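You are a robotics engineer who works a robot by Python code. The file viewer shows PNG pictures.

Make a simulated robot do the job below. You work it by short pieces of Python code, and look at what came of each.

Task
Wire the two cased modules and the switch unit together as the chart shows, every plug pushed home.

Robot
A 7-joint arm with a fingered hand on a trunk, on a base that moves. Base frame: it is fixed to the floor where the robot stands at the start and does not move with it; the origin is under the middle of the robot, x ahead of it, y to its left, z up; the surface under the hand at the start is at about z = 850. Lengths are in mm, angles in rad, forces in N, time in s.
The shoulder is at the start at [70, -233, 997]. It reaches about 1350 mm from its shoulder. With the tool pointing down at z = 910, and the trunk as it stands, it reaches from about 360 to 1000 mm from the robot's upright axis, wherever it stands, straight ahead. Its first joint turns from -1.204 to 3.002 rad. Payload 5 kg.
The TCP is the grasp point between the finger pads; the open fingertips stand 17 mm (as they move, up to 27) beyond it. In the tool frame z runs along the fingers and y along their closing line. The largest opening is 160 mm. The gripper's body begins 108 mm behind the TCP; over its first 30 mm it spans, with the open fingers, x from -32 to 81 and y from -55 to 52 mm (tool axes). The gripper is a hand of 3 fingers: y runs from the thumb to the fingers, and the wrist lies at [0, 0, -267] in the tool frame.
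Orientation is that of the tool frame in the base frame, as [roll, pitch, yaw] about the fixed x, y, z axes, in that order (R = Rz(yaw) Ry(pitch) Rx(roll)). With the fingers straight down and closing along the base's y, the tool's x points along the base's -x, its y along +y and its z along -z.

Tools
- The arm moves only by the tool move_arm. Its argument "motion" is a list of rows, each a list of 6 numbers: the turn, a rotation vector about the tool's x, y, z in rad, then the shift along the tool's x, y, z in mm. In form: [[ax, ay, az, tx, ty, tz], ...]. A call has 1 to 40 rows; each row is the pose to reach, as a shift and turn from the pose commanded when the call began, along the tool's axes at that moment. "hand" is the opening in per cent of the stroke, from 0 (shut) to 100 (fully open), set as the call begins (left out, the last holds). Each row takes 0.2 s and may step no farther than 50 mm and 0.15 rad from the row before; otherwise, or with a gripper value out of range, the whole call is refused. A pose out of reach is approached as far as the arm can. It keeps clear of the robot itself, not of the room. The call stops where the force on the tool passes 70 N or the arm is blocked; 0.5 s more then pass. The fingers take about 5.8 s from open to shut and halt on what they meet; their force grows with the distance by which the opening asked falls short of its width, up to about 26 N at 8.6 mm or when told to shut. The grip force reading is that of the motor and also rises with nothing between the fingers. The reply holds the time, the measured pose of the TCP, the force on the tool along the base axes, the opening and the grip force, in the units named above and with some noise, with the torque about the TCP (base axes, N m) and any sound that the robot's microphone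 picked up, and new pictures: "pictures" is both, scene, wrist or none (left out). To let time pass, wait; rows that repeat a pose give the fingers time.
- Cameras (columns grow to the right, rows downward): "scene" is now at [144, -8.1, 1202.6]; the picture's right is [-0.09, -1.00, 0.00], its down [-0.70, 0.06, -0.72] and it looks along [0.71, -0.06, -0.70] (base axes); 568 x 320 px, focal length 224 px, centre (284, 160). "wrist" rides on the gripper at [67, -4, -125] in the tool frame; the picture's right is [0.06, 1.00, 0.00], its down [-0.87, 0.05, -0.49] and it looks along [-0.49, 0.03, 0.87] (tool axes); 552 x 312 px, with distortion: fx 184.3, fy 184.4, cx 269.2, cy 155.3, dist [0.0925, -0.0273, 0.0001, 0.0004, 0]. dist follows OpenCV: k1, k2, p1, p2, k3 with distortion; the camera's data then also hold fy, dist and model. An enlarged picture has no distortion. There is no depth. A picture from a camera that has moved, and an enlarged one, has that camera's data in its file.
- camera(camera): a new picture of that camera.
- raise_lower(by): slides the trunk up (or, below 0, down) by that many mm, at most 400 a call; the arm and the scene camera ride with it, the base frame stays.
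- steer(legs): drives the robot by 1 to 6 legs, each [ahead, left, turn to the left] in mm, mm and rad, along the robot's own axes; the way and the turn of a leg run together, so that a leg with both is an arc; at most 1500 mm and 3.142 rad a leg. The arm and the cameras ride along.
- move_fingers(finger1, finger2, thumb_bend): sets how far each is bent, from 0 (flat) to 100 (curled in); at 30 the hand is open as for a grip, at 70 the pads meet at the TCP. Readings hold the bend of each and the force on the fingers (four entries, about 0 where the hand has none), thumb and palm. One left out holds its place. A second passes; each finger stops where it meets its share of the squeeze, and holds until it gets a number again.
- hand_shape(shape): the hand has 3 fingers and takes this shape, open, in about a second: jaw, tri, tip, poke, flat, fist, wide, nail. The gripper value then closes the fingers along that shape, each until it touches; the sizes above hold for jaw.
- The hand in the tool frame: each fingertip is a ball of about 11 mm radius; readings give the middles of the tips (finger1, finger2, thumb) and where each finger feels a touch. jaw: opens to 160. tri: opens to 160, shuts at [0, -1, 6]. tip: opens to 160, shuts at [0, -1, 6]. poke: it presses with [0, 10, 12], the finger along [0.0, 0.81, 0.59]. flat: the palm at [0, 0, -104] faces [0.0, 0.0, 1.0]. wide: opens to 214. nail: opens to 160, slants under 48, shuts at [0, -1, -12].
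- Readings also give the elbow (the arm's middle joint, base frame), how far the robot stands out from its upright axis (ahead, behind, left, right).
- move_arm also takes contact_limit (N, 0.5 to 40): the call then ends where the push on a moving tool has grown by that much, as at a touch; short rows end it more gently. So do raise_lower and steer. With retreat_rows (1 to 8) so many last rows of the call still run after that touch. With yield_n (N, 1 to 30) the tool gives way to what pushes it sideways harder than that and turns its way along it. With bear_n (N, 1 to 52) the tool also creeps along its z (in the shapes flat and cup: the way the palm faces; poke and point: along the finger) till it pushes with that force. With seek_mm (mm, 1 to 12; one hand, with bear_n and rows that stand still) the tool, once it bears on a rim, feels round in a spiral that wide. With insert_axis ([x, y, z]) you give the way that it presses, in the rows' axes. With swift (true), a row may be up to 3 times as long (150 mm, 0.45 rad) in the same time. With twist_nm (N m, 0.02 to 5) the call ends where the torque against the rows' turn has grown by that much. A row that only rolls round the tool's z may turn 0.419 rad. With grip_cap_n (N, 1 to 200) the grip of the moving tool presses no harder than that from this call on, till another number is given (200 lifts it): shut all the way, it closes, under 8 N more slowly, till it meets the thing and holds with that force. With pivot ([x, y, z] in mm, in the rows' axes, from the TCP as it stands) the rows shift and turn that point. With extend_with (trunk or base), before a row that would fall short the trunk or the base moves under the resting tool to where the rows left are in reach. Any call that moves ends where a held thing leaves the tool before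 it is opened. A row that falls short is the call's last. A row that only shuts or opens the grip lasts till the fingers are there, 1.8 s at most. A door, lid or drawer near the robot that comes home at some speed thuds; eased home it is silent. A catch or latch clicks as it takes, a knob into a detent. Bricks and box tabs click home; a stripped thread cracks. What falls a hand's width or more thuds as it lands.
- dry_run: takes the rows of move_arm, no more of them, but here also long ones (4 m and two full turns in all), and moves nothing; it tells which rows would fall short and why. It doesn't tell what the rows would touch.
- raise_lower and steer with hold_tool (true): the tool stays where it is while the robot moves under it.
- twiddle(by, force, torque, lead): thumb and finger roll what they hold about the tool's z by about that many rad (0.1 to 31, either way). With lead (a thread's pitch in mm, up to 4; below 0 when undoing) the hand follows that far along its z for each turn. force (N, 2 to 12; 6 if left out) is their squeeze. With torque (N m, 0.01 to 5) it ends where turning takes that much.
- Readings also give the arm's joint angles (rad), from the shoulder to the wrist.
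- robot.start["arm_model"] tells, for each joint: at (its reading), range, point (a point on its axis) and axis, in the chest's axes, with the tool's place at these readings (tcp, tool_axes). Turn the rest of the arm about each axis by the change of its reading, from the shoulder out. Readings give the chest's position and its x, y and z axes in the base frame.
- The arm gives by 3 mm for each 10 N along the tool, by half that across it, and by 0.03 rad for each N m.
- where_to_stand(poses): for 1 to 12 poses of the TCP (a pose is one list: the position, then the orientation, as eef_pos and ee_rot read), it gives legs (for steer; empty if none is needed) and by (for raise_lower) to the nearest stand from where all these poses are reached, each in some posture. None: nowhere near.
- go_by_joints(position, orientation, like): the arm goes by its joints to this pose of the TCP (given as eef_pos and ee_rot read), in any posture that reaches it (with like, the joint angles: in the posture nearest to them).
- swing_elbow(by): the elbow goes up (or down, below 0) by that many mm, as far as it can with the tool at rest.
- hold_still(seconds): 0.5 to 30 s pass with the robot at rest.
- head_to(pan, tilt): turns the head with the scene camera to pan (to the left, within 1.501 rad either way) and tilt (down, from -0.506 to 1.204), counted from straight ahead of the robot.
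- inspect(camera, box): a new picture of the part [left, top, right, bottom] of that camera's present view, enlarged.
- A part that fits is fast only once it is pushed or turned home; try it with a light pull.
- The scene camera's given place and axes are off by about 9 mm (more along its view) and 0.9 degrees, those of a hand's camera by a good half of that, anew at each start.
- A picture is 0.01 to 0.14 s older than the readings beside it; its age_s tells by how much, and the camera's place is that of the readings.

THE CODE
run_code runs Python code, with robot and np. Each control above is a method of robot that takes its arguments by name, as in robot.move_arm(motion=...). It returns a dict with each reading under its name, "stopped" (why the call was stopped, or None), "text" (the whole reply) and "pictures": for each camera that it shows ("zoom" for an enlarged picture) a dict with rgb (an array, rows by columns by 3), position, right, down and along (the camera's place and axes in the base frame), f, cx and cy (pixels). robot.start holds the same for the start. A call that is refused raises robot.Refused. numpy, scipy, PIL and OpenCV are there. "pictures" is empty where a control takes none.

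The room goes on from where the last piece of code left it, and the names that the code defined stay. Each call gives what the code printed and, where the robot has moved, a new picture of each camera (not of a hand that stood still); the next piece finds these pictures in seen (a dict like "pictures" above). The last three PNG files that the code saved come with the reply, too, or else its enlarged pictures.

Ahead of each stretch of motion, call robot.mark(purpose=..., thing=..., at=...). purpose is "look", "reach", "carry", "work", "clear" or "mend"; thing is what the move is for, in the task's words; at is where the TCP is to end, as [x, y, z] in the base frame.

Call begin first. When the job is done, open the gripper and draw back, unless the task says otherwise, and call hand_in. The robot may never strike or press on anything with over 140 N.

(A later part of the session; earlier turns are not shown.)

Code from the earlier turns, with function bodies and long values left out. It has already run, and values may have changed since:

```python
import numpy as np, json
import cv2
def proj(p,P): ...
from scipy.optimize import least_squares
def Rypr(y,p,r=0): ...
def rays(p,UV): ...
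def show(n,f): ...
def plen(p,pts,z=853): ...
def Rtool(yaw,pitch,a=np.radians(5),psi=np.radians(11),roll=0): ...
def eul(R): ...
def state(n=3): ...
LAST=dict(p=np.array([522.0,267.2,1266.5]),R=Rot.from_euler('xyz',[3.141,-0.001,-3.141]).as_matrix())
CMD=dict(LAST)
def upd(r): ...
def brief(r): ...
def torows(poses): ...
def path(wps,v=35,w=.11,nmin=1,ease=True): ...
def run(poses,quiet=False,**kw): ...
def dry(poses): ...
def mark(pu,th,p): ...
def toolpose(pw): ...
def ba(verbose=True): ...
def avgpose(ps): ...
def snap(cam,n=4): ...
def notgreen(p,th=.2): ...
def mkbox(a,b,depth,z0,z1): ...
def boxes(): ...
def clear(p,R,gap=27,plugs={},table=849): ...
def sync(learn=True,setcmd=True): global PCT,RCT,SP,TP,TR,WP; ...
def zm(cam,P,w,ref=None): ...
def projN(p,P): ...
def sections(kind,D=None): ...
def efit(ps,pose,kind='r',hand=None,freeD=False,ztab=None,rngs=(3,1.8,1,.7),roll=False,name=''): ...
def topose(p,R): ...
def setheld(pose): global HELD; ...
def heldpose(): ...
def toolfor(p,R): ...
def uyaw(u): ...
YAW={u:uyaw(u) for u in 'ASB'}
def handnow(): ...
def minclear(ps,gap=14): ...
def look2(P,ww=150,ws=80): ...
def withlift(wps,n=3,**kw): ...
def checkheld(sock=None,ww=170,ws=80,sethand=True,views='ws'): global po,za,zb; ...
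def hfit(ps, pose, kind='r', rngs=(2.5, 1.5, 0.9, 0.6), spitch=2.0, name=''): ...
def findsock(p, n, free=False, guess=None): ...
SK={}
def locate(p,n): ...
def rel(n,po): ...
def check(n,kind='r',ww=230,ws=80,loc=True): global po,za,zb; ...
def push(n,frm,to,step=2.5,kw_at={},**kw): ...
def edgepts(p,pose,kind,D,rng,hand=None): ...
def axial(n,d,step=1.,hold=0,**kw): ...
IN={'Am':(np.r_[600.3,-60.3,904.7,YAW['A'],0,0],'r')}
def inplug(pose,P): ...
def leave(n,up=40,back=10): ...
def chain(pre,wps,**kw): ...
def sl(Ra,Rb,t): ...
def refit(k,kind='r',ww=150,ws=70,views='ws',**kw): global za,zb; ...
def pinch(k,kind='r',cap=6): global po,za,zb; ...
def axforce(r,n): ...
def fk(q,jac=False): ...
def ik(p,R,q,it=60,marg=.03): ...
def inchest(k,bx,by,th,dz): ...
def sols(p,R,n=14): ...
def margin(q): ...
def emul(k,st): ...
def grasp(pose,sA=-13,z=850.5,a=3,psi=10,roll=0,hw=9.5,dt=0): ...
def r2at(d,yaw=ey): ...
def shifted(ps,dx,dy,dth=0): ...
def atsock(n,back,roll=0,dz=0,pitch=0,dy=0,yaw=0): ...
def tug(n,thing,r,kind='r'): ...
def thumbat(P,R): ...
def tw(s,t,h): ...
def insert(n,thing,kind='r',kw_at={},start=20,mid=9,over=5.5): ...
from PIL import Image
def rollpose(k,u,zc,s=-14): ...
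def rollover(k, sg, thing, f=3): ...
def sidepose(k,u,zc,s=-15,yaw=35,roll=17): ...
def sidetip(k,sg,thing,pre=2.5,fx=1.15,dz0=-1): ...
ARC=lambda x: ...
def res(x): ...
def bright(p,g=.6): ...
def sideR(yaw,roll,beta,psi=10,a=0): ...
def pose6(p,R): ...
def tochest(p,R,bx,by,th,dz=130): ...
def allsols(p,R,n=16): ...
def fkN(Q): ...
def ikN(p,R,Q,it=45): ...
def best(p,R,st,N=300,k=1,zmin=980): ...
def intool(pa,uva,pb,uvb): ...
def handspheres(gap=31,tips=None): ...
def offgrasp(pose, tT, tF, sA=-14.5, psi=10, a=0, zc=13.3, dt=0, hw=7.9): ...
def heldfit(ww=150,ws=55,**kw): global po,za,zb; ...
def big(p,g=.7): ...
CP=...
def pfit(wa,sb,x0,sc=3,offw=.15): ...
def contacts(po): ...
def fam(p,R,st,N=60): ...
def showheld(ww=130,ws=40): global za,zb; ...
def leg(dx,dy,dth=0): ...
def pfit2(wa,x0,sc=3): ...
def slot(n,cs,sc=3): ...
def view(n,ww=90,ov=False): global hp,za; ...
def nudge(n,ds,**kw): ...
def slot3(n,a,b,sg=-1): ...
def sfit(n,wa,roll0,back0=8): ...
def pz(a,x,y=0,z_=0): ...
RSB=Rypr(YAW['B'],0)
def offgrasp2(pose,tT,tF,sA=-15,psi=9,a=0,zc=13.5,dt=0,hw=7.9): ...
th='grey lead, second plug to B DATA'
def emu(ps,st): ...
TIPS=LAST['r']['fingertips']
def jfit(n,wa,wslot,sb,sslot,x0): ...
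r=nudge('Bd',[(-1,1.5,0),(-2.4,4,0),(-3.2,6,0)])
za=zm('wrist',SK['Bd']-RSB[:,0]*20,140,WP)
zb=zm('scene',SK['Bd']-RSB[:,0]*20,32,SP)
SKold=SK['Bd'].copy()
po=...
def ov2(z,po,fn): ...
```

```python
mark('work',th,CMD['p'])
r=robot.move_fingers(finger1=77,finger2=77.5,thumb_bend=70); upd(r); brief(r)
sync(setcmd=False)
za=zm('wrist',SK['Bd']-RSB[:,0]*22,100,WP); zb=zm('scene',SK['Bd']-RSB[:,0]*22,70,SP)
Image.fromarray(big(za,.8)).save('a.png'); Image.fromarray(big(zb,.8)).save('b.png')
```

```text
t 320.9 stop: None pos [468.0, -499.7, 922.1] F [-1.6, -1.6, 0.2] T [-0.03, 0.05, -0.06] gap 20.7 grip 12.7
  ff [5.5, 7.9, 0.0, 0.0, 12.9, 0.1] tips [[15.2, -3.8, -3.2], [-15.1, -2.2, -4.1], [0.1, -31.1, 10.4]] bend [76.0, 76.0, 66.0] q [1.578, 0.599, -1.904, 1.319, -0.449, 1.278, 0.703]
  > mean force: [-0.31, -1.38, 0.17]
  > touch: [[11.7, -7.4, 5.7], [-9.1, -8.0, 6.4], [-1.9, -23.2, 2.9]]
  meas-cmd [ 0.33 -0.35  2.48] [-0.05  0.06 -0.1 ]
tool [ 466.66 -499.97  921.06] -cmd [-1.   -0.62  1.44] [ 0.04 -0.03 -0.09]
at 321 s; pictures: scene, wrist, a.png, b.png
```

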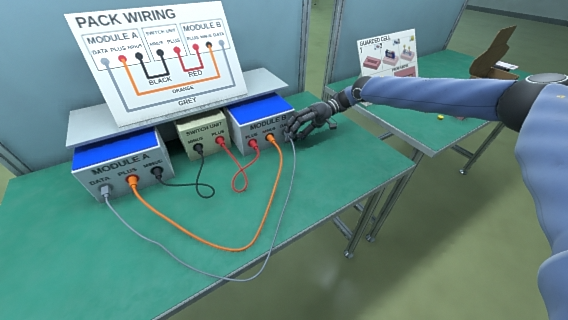

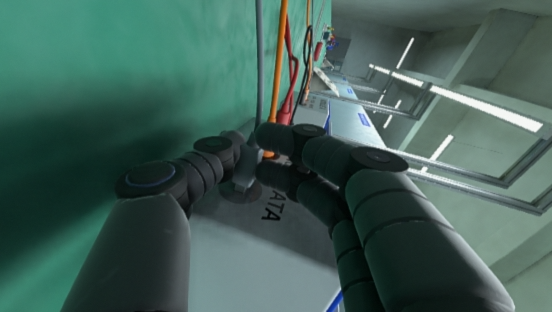

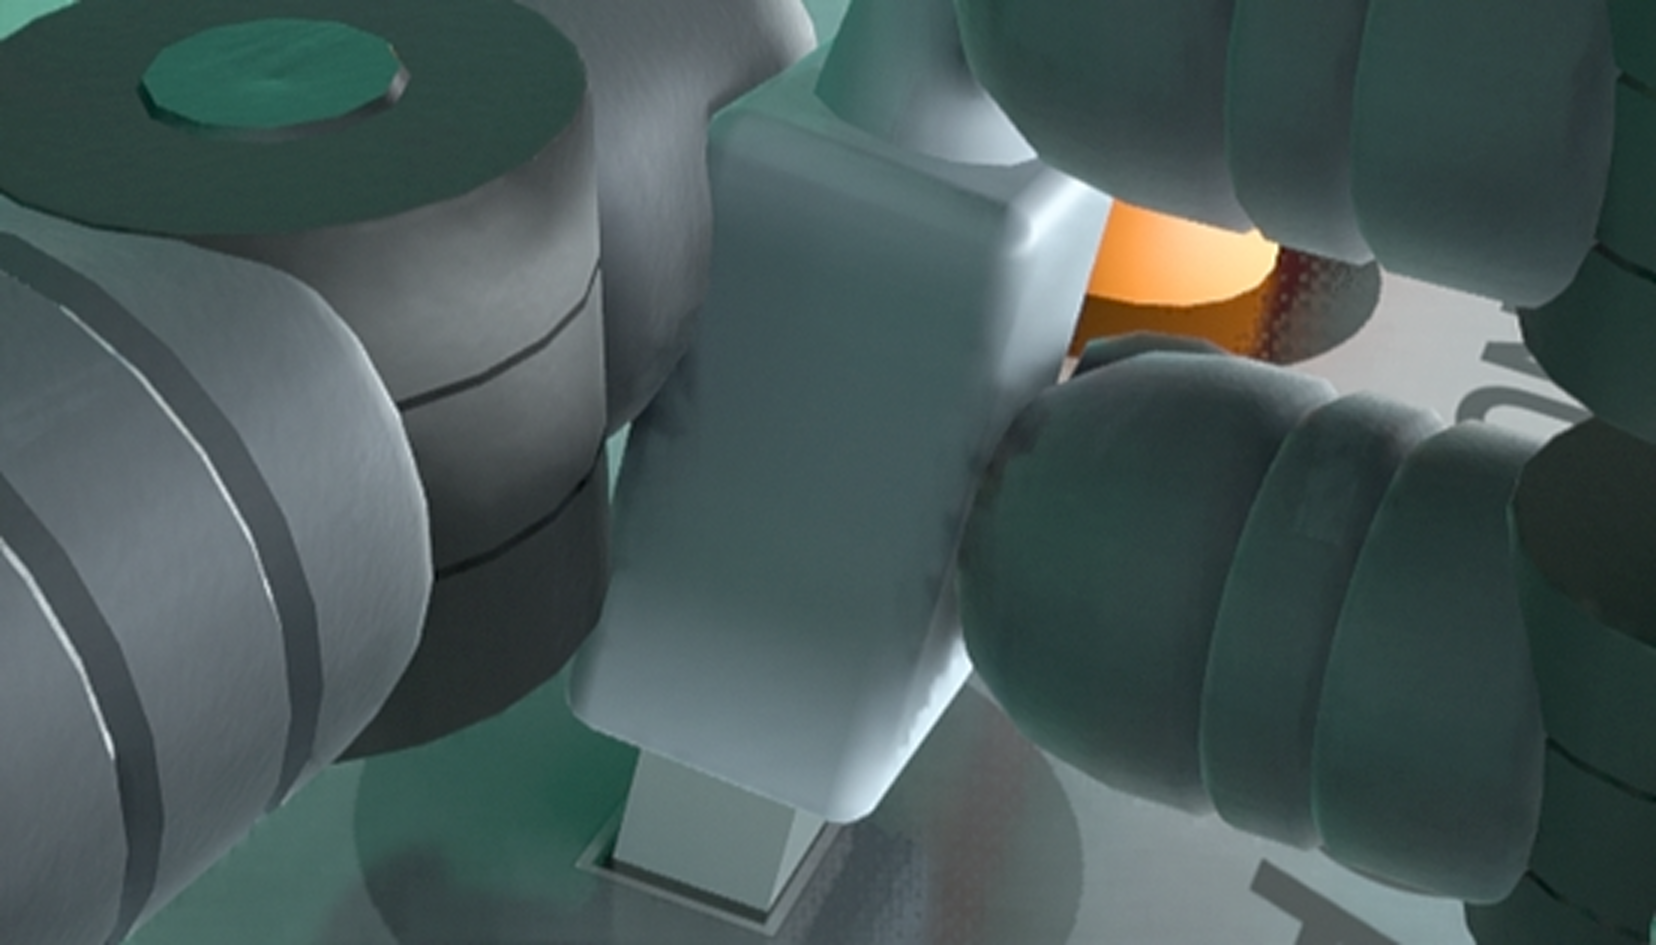

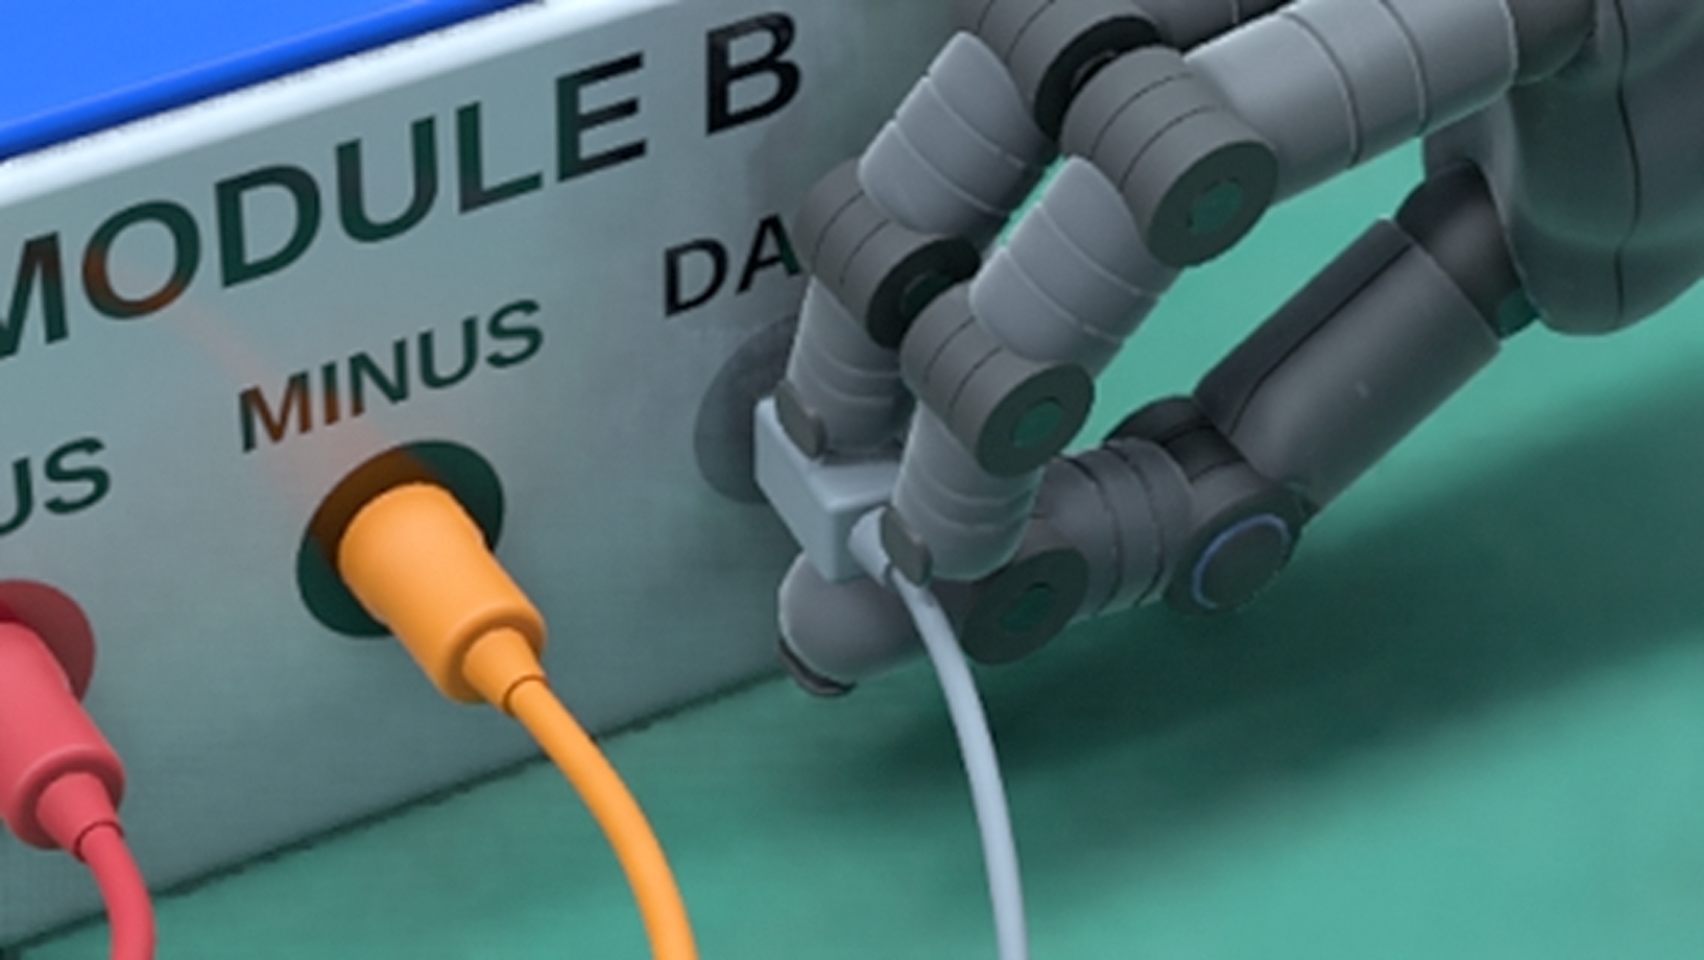

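```python
SKold=SK['Bd'].copy()
po=sfit('Bd',dict(rtl=(1020,228),rtr=(712,125),ftr=(572,705),ftl=(845,820),fbl=(968,680)),90,7)
contacts(po); print(po, SK['Bd'], SKold); rel('Bd',po)
ov2(za,po,'a.png'); ov2(zb,po,'b.png')
```

```text
depth 1.4 back 7.6 ypr [-9.06 -2.06  2.48] off [-0.21 -0.93] res [ -4.   6.  -1.  -6.   2.  -1.   9.  -1.   1.   4.   1.  -2. -11.  -3.  -1.   1.]
[-45.08  10.53   8.47]
[-15.98  17.15   2.97]
[-26.52 -16.91   0.66]
[ 496.74 -507.92  904.53   -0.33   -0.04    1.61] [ 503.97 -510.15  905.18] [ 502.87 -511.03  905.49]
front vs socket [-7.51  0.99 -0.65] pin [ 5.32 -1.05 -1.12] yaw,pitch,roll [-9.06 -2.06 92.48]
at 321 s; pictures: a.png, b.png
```

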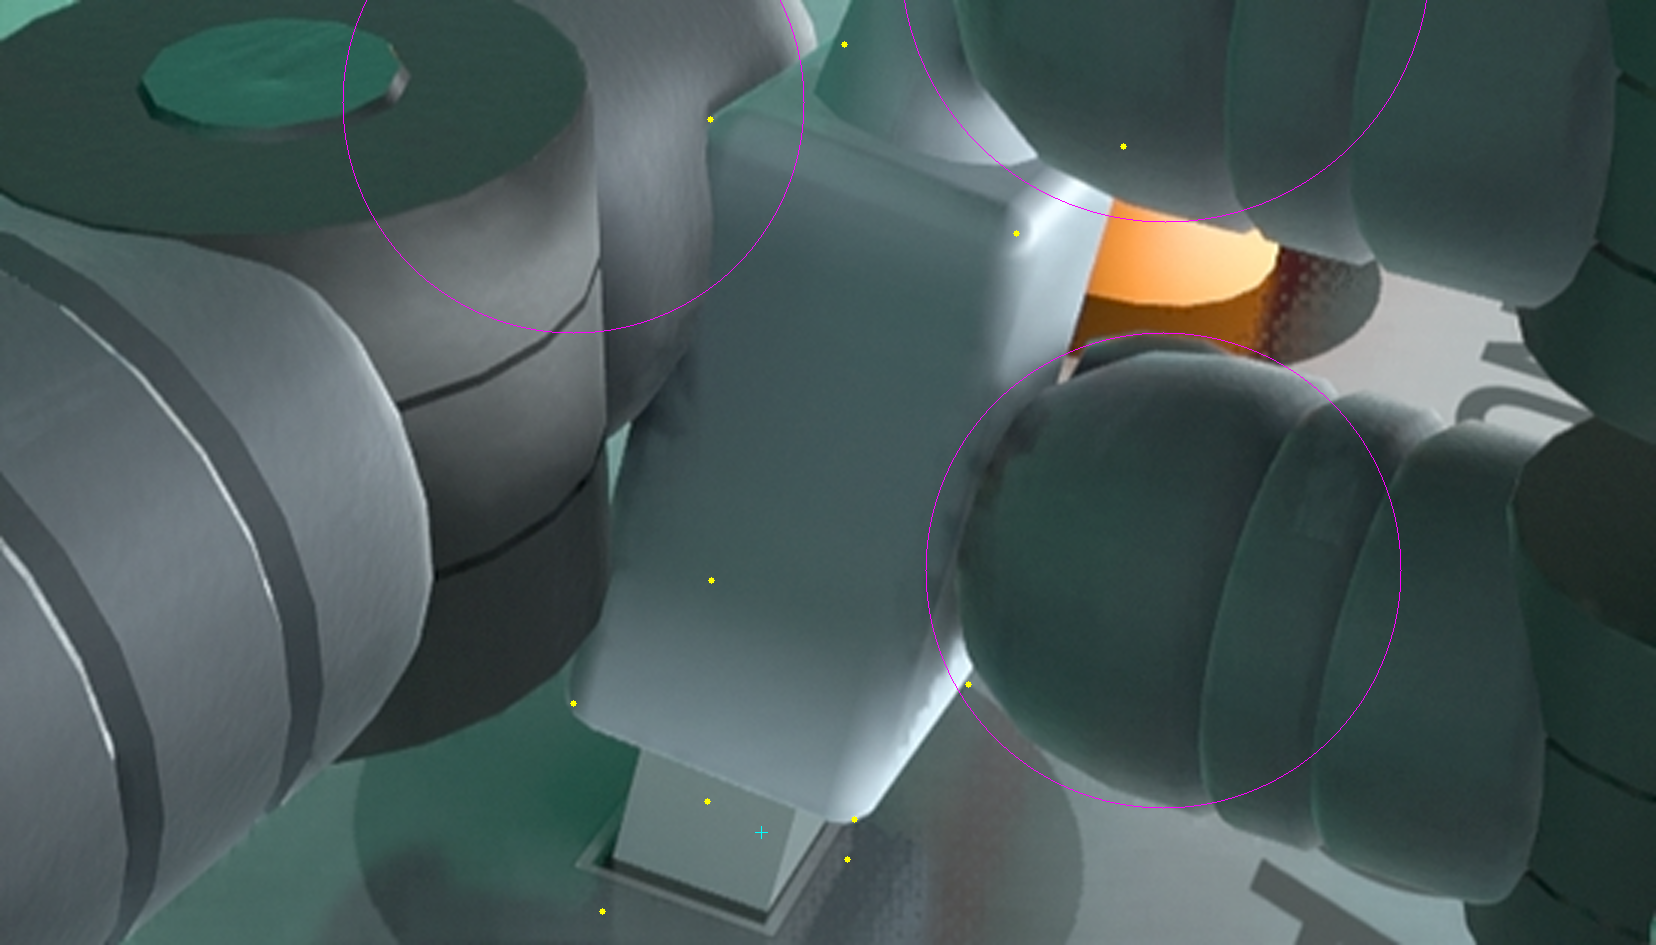

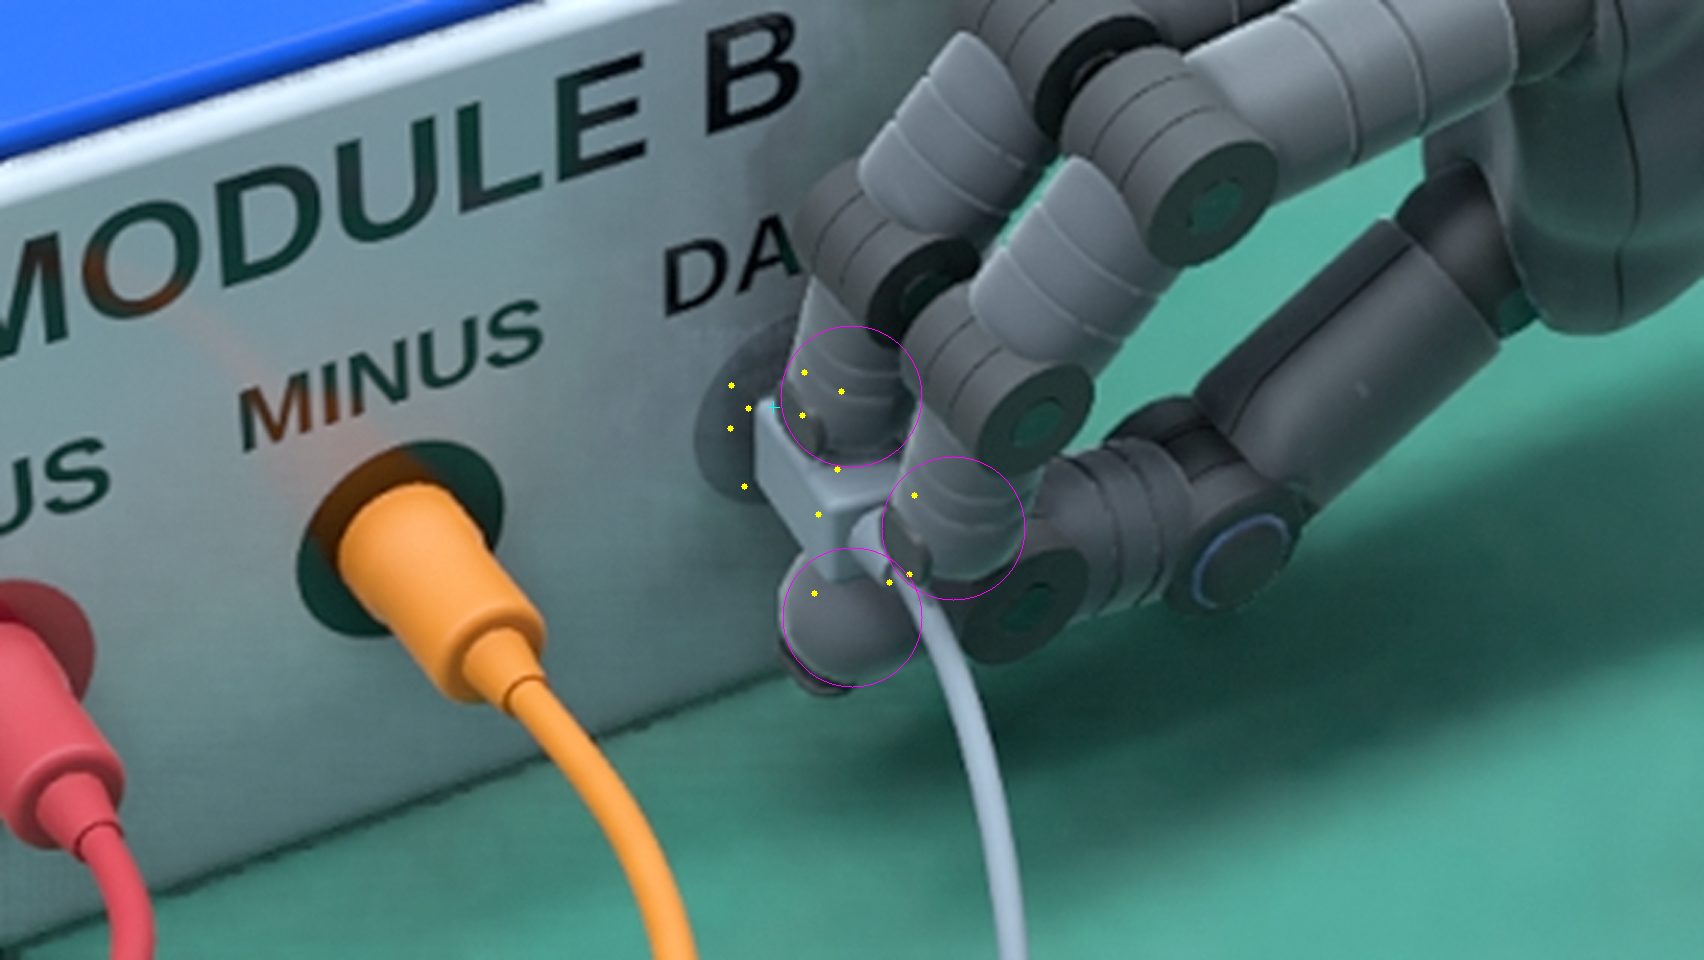

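```python
print(TIPS)
TIPS[:]=np.array(LAST['r']['fingertips']) if isinstance(TIPS,np.ndarray) else TIPS
print(boxes()['B'])
```

```text
[[14.3, -4.0, -5.0], [-15.7, -2.8, -3.9], [0.0, -34.2, 6.3]]
(array([ 598.34, -458.42,  920.5 ]), array([[ 0.99,  0.16,  0.  ],
       [-0.16,  0.99,  0.  ],
       [ 0.  ,  0.  ,  1.  ]]), array([ 85. , 109.1,  71.5]))
at 321 s; pictures: none, as the robot has not moved
```

```python
TIPS=[list(t) for t in LAST['r']['fingertips']]
c,Rb,h=boxes()['B']; print('socket in box',Rb.T@(SK['Bd']-c),h)
S_=SK['Bd']
for a in (0,3,5,8):
    Rz=Rypr(np.radians(a),0)
    p=S_+Rz@(TP-S_)+RSB@[7.5,-np.radians(9-a)*30,0]
    S=handspheres(); X=p+S[:,:3]@(Rz@TR).T; Y=(X-S_)@RSB
    m=(S[:,4]==1)&(Y[:,1]>-(h[1]+(Rb.T@(S_-c))[1])-12)
    print(a,clear(p,Rz@TR,plugs=IN,table=850),'f2 to panel',(-Y[m,0]-S[m,3]).min().round(1))
print(RSB.T@TR)
```

```text
socket in box [-84.53 -66.58 -15.32] [ 85.  109.1  71.5]
0 {'B': (4.1, 1), 'Bm': [54.4, 53.2, 49.1], 'table': [55.1, 60.9, 10.2]} f2 to panel 4.6
3 {'B': (4.0, 1), 'Bm': [55.3, 52.5, 49.3], 'table': [55.1, 60.9, 10.2]} f2 to panel 4.5
5 {'B': (4.0, 1), 'Bm': [55.9, 52.1, 49.5], 'table': [55.1, 60.9, 10.2]} f2 to panel 3.9
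8 {'B': (3.0, 1), 'Bm': [56.8, 51.4, 49.7], 'table': [55.1, 60.9, 10.2]} f2 to panel 1.2
[[-0.99 -0.14  0.01]
 [-0.03  0.27  0.96]
 [-0.13  0.95 -0.27]]
at 321 s; pictures: none, as the robot has not moved
```

```python
p0,R0=CMD['p'].copy(),CMD['R'].copy(); piv=S_+(p0-TP)
def pz(a,d):
    Rz=Rypr(np.radians(a),0); return (piv+Rz@(p0-piv)+RSB@np.array(d,float),Rz@R0)
poses=[pz(2.5,(0,-1,0)),pz(5,(1,-2.2,0.3)),pz(5,(3,-2.4,0.5)),pz(5,(5,-2.4,0.5))]
mark('work',th,pz(5,(8,-2.4,.5))[0])
r=run(poses,contact_limit=14); print(RSB.T@np.array(r['force']))
sync(setcmd=False)
za=zm('wrist',SK['Bd']-RSB[:,0]*16,110,WP); zb=zm('scene',SK['Bd']-RSB[:,0]*22,70,SP)
Image.fromarray(big(za,.8)).save('a.png'); Image.fromarray(big(zb,.8)).save('b.png')
```

```text
t 322.2 stop: None pos [469.5, -505.2, 923.0] F [-10.1, 1.2, -0.2] T [0.05, 0.16, 0.04] gap 20.9 grip 14.9
  ff [5.7, 9.1, 0.1, 0.0, 14.7, 0.0] tips [[15.0, -3.5, -5.0], [-14.8, -2.9, -5.2], [0.9, -33.5, 11.3]] bend [77.0, 77.0, 66.0] q [1.613, 0.529, -1.99, 1.232, -0.445, 1.408, 0.648]
  > touch: [[9.8, -9.5, 5.5], [-9.9, -9.6, 4.0], [-1.4, -25.0, 4.7]]
  > joints allow a turn about the tool's z of: [3.142, -5.236]
  meas-cmd [-1.95  0.64  2.88] [0.24 0.1  0.04]
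[-10.16  -0.5   -0.2 ]
tool [ 470.1  -507.05  920.76] -cmd [-1.35 -1.21  0.64] [0.26 0.16 0.19]
at 322 s; pictures: scene, wrist, a.png, b.png
```

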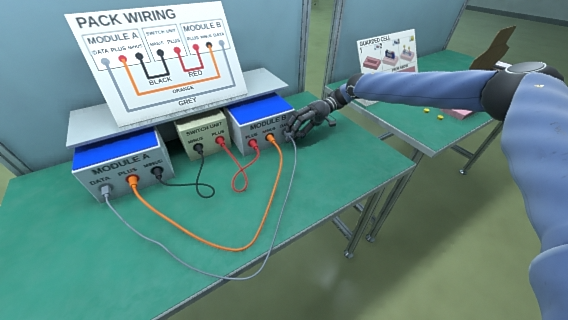

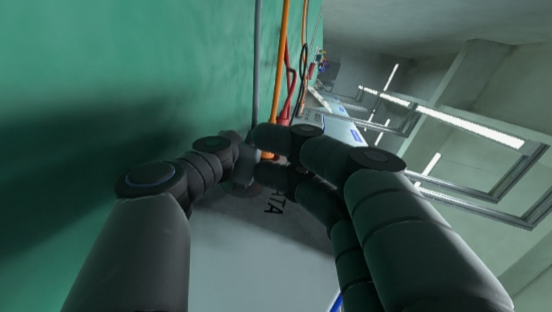

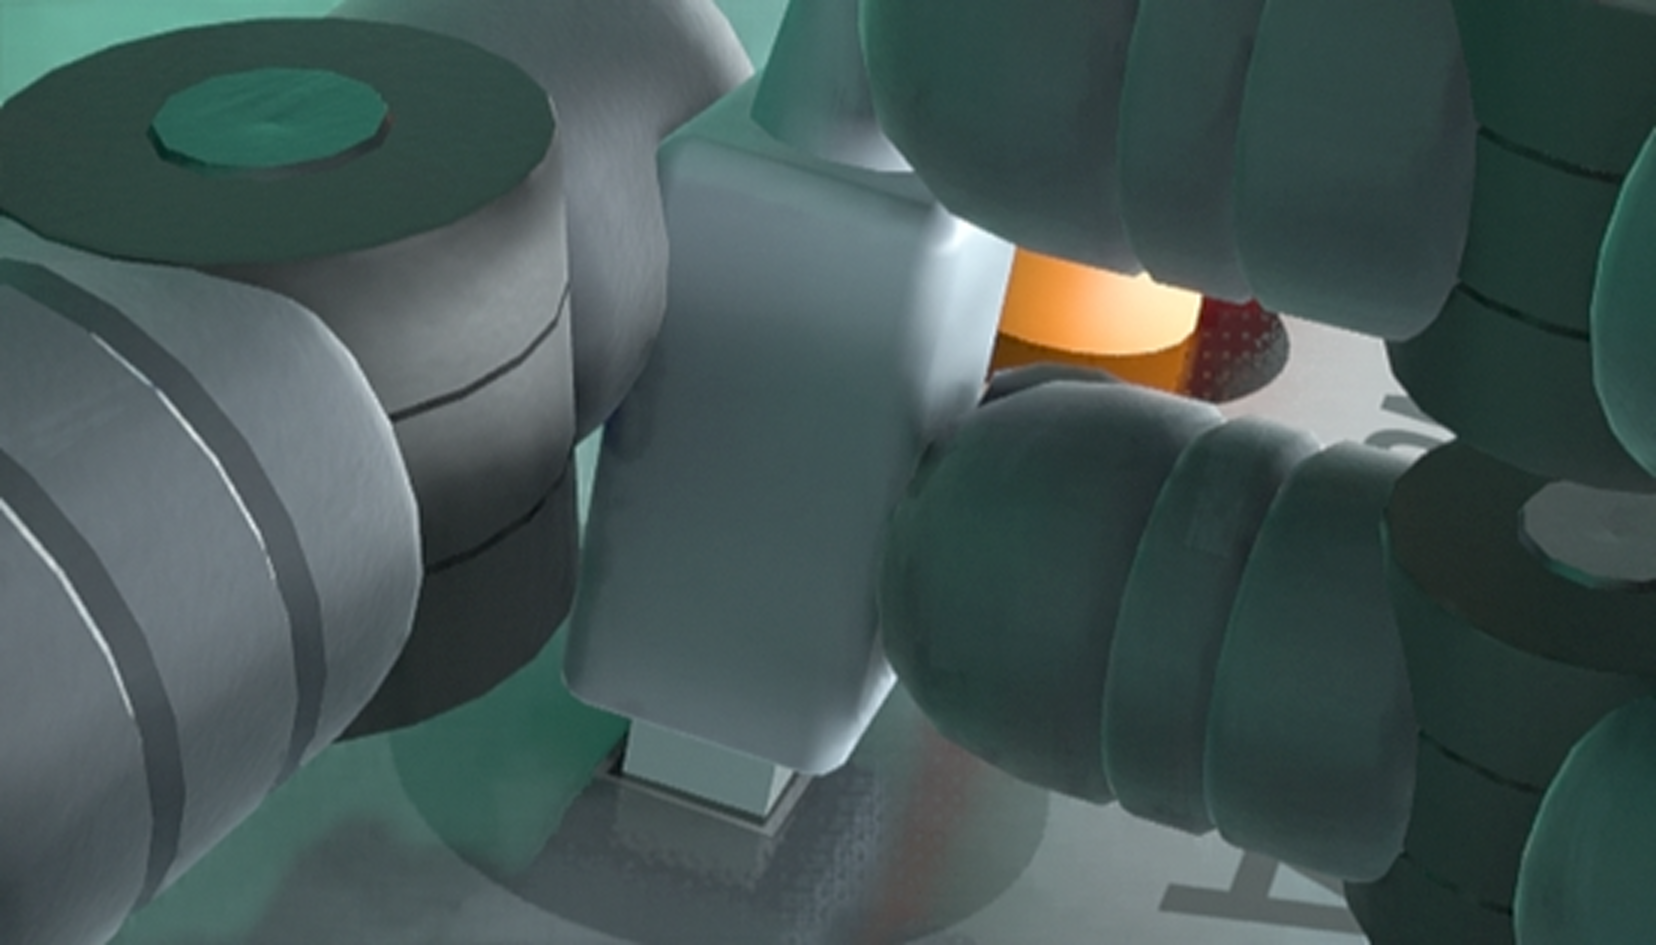

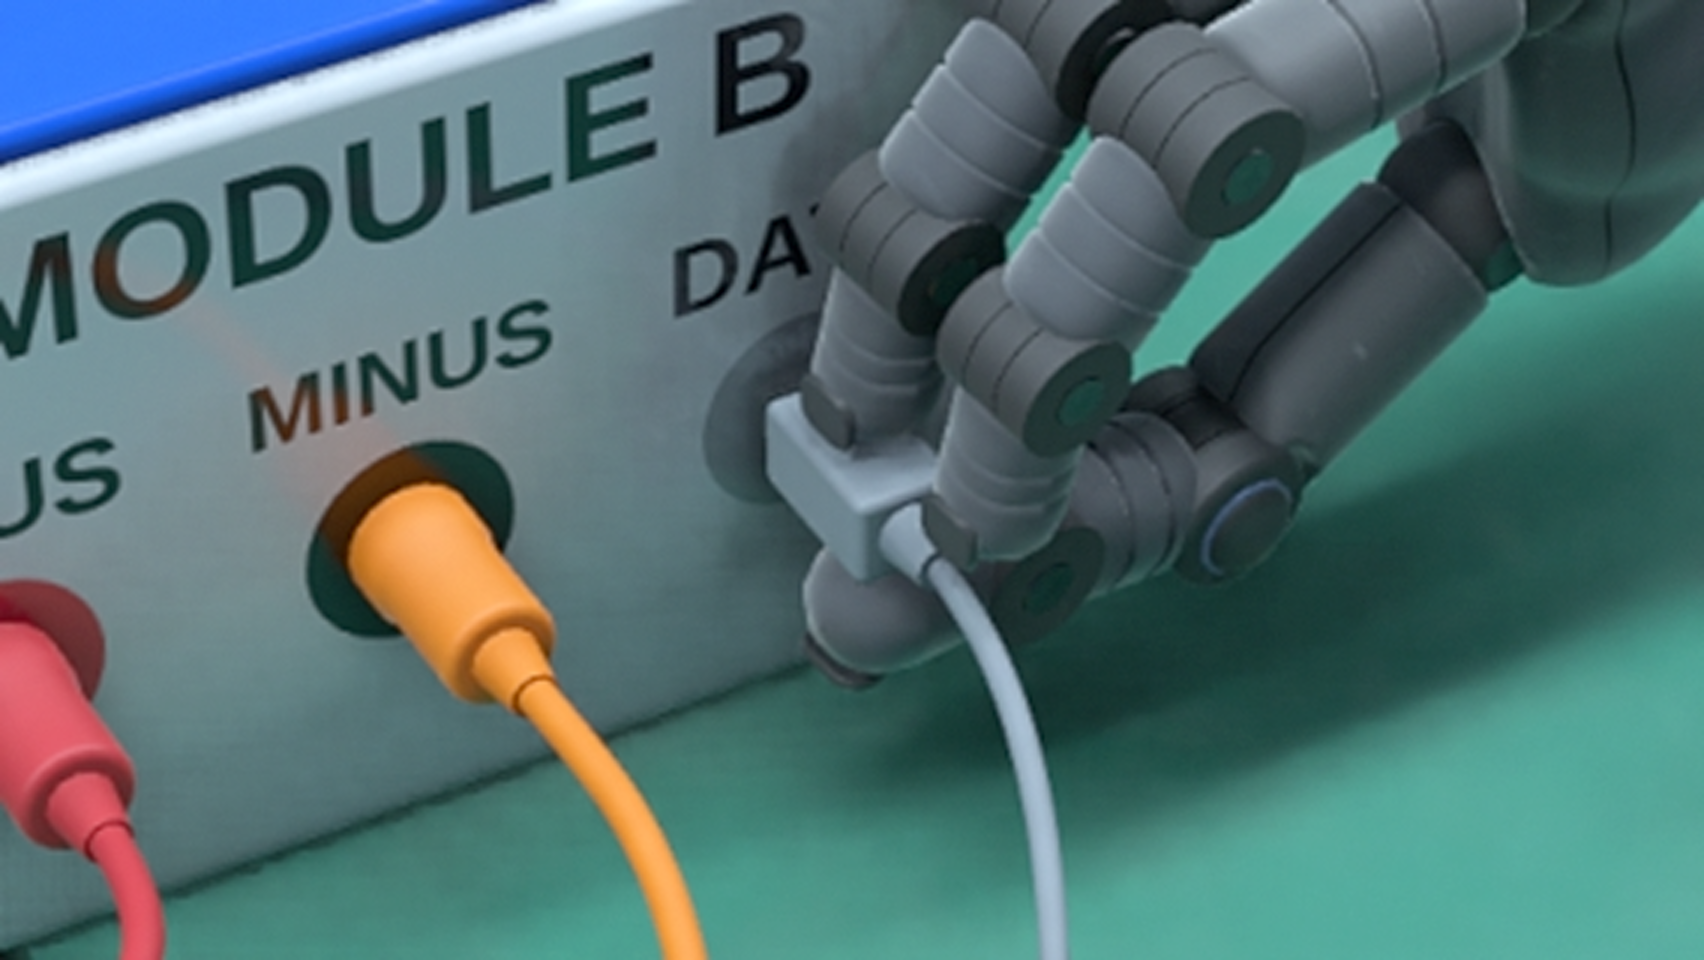

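```python
po=sfit('Bd',dict(rtl=(945,238),rtr=(660,150),ftr=(565,685),ftl=(820,773),fbl=(897,682)),90,6)
contacts(po); rel('Bd',po)
```

```text
depth 1.9 back 1.4 ypr [-9.22  1.57  1.17] off [-0.48 -1.93] res [ -5.  -6.  10.   4.   0.   8.  -0.   2.  11.  -5.   1.  -6. -23.  -3.   0.   0.]
[-44.6   15.64  18.54]
[-16.2   19.18  10.22]
[-29.99 -16.22   6.87]
front vs socket [-1.33 -0.27 -1.97] pin [11.49 -2.35 -1.61] yaw,pitch,roll [-9.22  1.57 91.17]
at 322 s; pictures: none, as the robot has not moved
```

```python
def fit3(wa,wb,slot,S0):
    def res(x):
        R_=Rypr(YAW['B']+x[4],x[5],np.pi/2+x[6]); S=x[:3]; P=S-R_[:,0]*x[3]+RSB@[0,x[11],x[12]]
        o=[np.array(proj(za,P+R_@np.array(CP[k])*[1,.96,.96]))*3+1-uv for k,uv in wa.items()]
        o+=[np.array(proj(za,S+RSB@[0,-x[9],sg*x[10]]))*3+1-uv for sg,uv in zip((-1,1),slot)]
        o+=[(np.array(proj(zb,P+R_@np.array(CP[k])*[1,.96,.96]))*3+1+x[7:9]-uv)*1.5 for k,uv in wb.items()]
        return np.concatenate(o+[(S-S0)*1.0,[(x[9]-x[10]-2.1)*20],x[11:]*10])
    s=least_squares(res,np.r_[S0,5,0,0,0,0,0,7.5,5.4,0,0],x_scale=[1,1,1,1,.03,.03,.03,5,5,1,1,1,1]); x=s.x
    print('S',x[:3],'back',x[3],'ypr',np.degrees(x[4:7]),x[7:],s.fun.round(0))
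    R_=Rypr(YAW['B']+x[4],x[5],np.pi/2+x[6]); return x[:3],np.r_[x[:3]-R_[:,0]*x[3],YAW['B']+x[4],x[5],np.pi/2+x[6]]
S1,po=fit3(dict(rtl=(945,238),rtr=(660,150),ftr=(565,685),ftl=(820,773),fbl=(897,682)),dict(fbl=(767,403),fbr=(767,478),rbl=(862,515),rbr=(860,582),rel=(935,572)),[(595,777),(770,835)],np.array([503.5,-510.5,905]))
contacts(po)
```

```text
S [ 503.19 -513.34  903.98] back 3.354191388997581 ypr [-4.58 -0.15  0.36] [ 1.89  7.11  7.04  4.95 -0.08 -0.23] [ -4.  -0.   7.   1.  -3.   8.  -5.   7.   7. -17.  -0.  -1.  -1.   1.   8.   3.   6.  -1.  -5.  -6.  -5.   3.  -4.   1.  -0.  -3.  -1.  -0.  -1.
  -2.]
[-43.44  12.8   10.52]
[-14.59  17.33   4.57]
[-26.95 -18.43  -0.3 ]
at 322 s; pictures: none, as the robot has not moved
```

```python
mark('work',th,CMD['p']+RSB@[2,-0.7,0])
r=nudge('Bd',[(2.5,-.3,0),(5,-.6,0),(7,-.7,0)],contact_limit=13); print(RSB.T@np.array(r['force']))
sync(setcmd=False)
za=zm('wrist',SK['Bd']-RSB[:,0]*16,110,WP); zb=zm('scene',SK['Bd']-RSB[:,0]*22,70,SP)
Image.fromarray(big(za,.8)).save('a.png'); Image.fromarray(big(zb,.8)).save('b.png')
```

```text
t 323.0 stop: None pos [473.3, -506.3, 922.1] F [-15.0, 1.5, 0.2] T [0.06, 0.31, 0.04] gap 20.9 grip 15.3
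  ff [6.6, 8.7, 0.0, 0.0, 15.8, 0.0] tips [[14.7, -5.1, -5.3], [-14.8, -2.9, -5.2], [0.9, -33.5, 11.3]] bend [77.0, 77.0, 66.0] q [1.611, 0.517, -1.993, 1.213, -0.445, 1.419, 0.649]
  > touch: [[9.0, -10.4, 6.1], [-10.2, -10.2, 3.4], [-1.4, -25.1, 5.2]]
  > joints allow a turn about the tool's z of: [3.316, -5.236]
  > heard: snap
  meas-cmd [-4.94  1.4   1.98] [0.36 0.38 0.28]
[-15.04  -1.02   0.2 ]
tool [ 473.65 -507.5   920.41] -cmd [-4.59  0.2   0.29] [0.29 0.32 0.28]
at 323 s; pictures: scene, wrist, a.png, b.png
```

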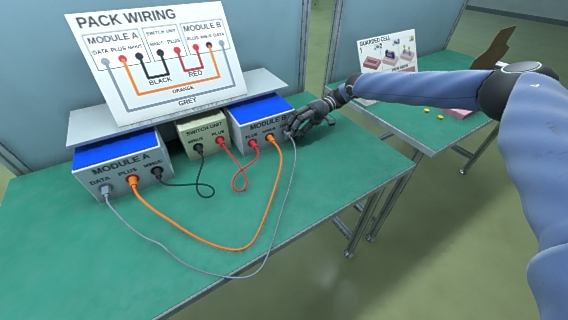

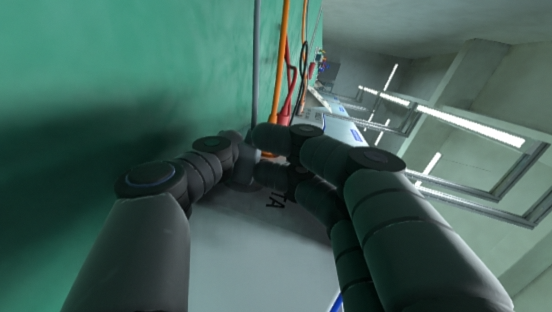

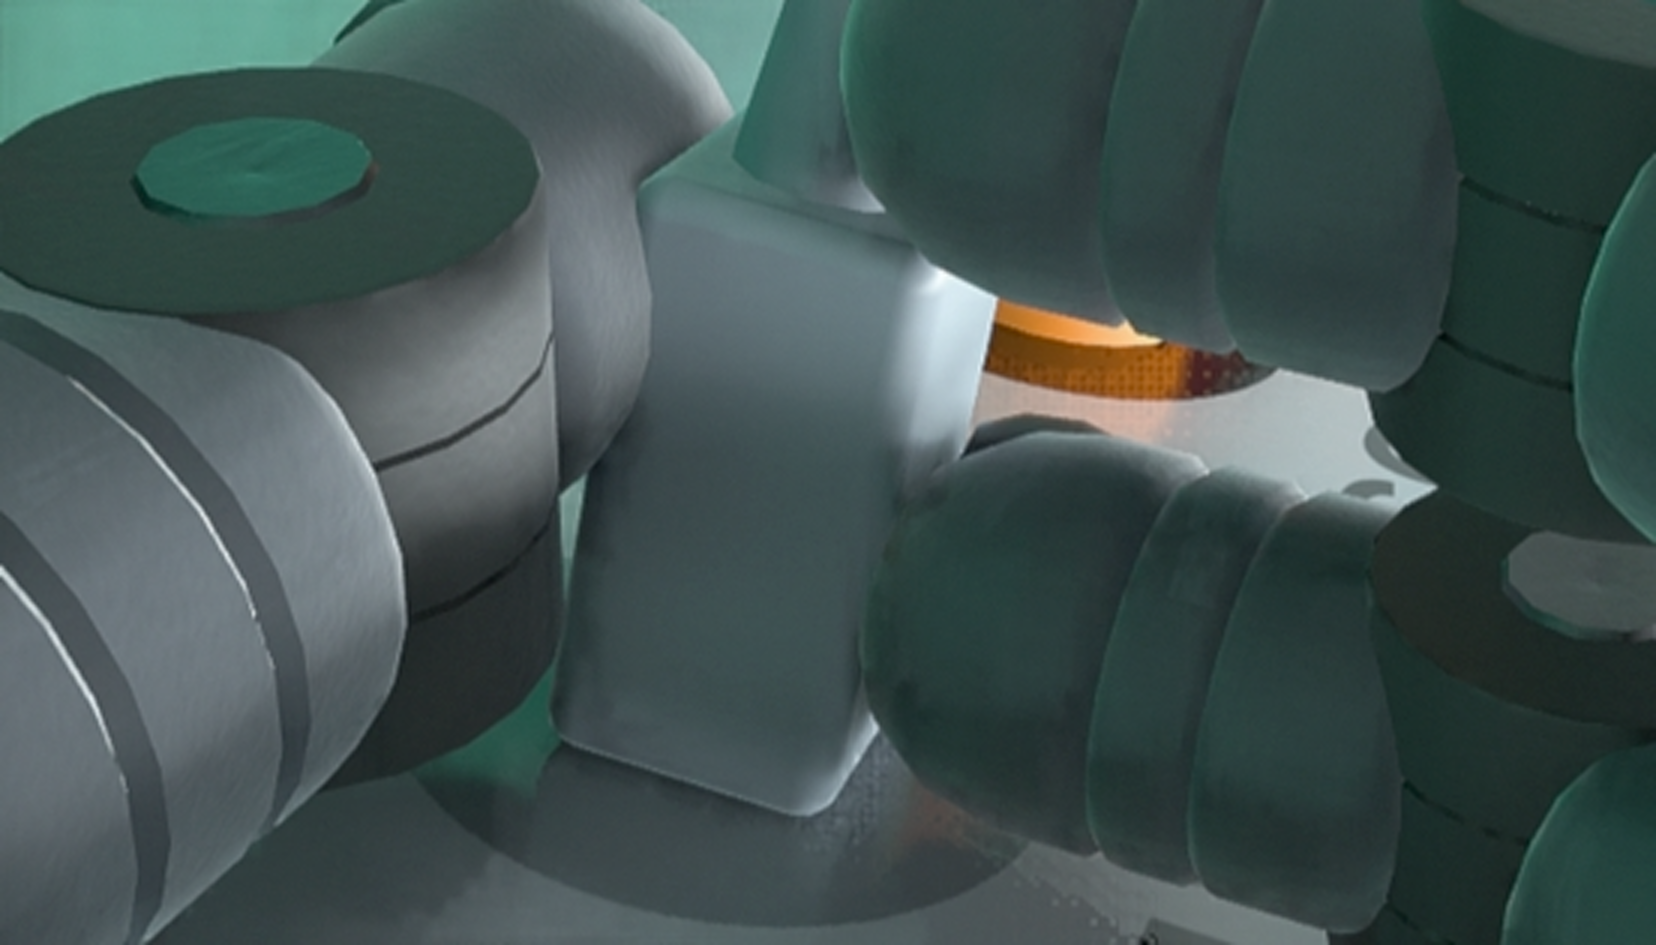

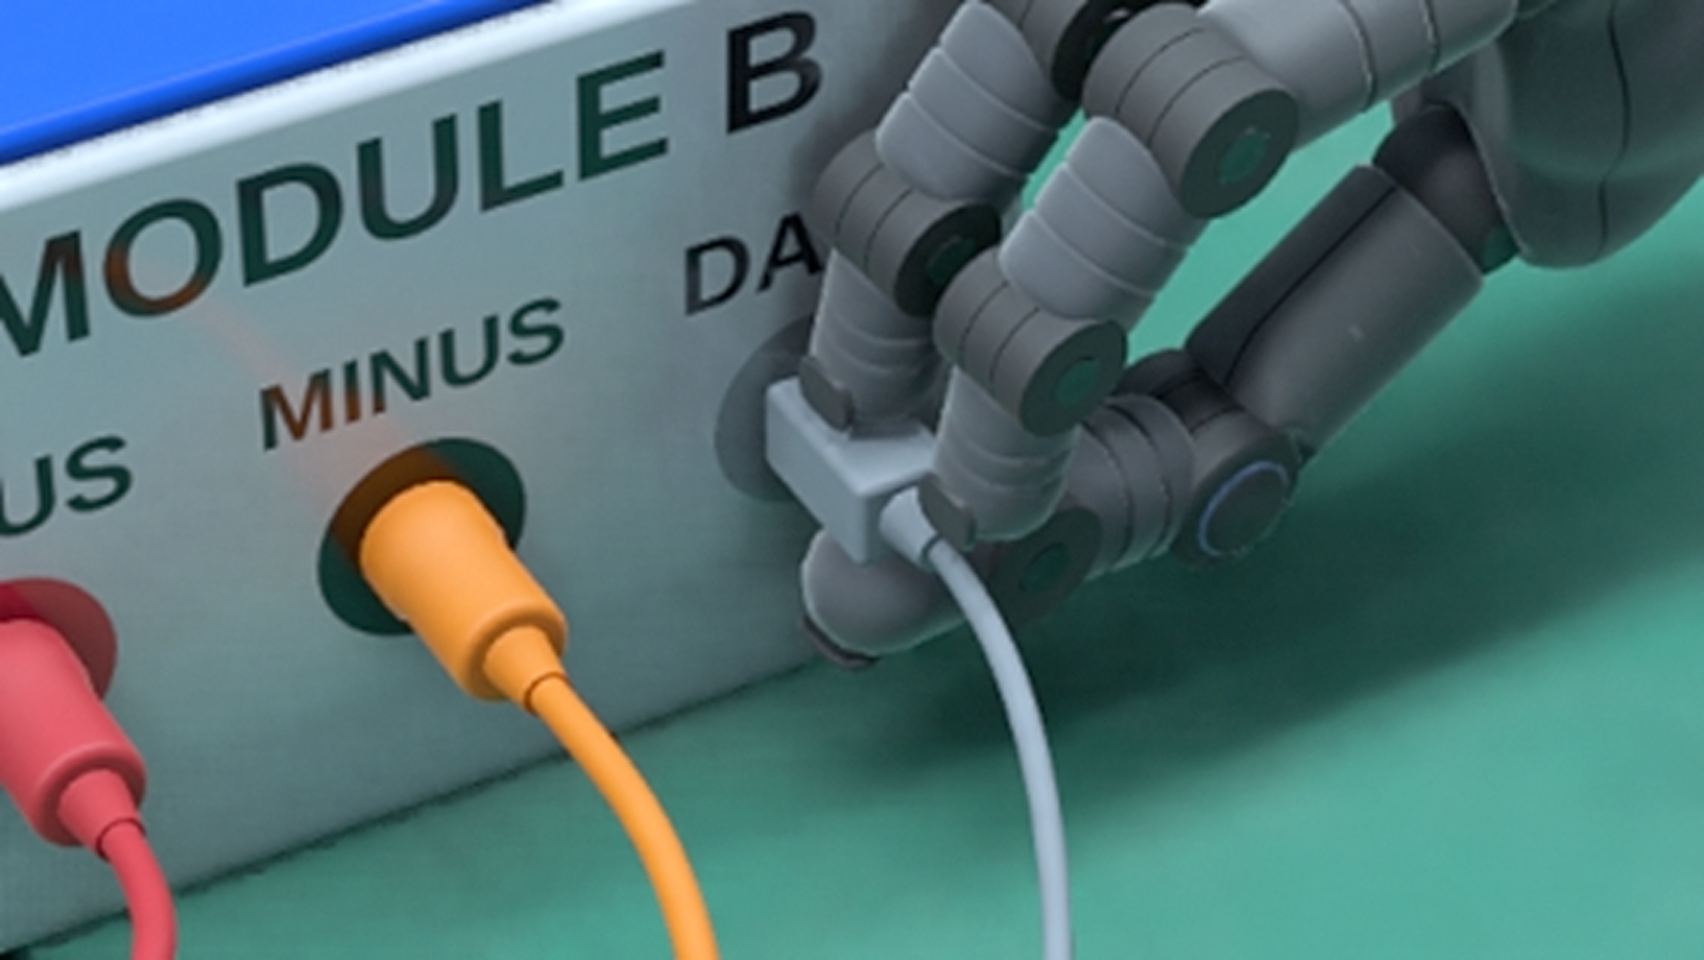

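```python
mark('work',th,CMD['p']+RSB@[-6,0,0])
r=nudge('Bd',[(-4,.2,0),(-7.4,.4,0)]); print(RSB.T@np.array(r['force']))
sync(setcmd=False)
za=zm('wrist',SK['Bd']-RSB[:,0]*16,110,WP); zb=zm('scene',SK['Bd']-RSB[:,0]*22,70,SP)
Image.fromarray(big(za,.8)).save('a.png'); Image.fromarray(big(zb,.8)).save('b.png')
```

```text
t 323.9 stop: None pos [473.3, -506.5, 921.1] F [0.4, -2.8, -0.7] T [-0.01, 0.0, -0.05] gap 20.9 grip 9.4
  ff [1.2, 6.1, 0.0, 0.0, 10.3, 0.0] tips [[13.7, -1.8, -3.9], [-14.9, -2.8, -3.8], [-0.2, -30.5, 11.2]] bend [76.0, 76.0, 67.0] q [1.611, 0.527, -1.99, 1.227, -0.443, 1.405, 0.644]
  > touch: [[13.2, -8.1, 6.6], [-11.6, -7.6, 3.2], [-0.5, -23.4, 7.3]]
  > joints allow a turn about the tool's z of: [3.142, -5.236]
  meas-cmd [ 2.29 -0.43  0.98] [ 0.11 -0.12 -0.09]
[ 0.86 -2.69 -0.7 ]
tool [ 473.23 -506.46  919.61] -cmd [ 2.23 -0.39 -0.51] [ 0.13 -0.15 -0.01]
at 324 s; pictures: scene, wrist, a.png, b.png
```

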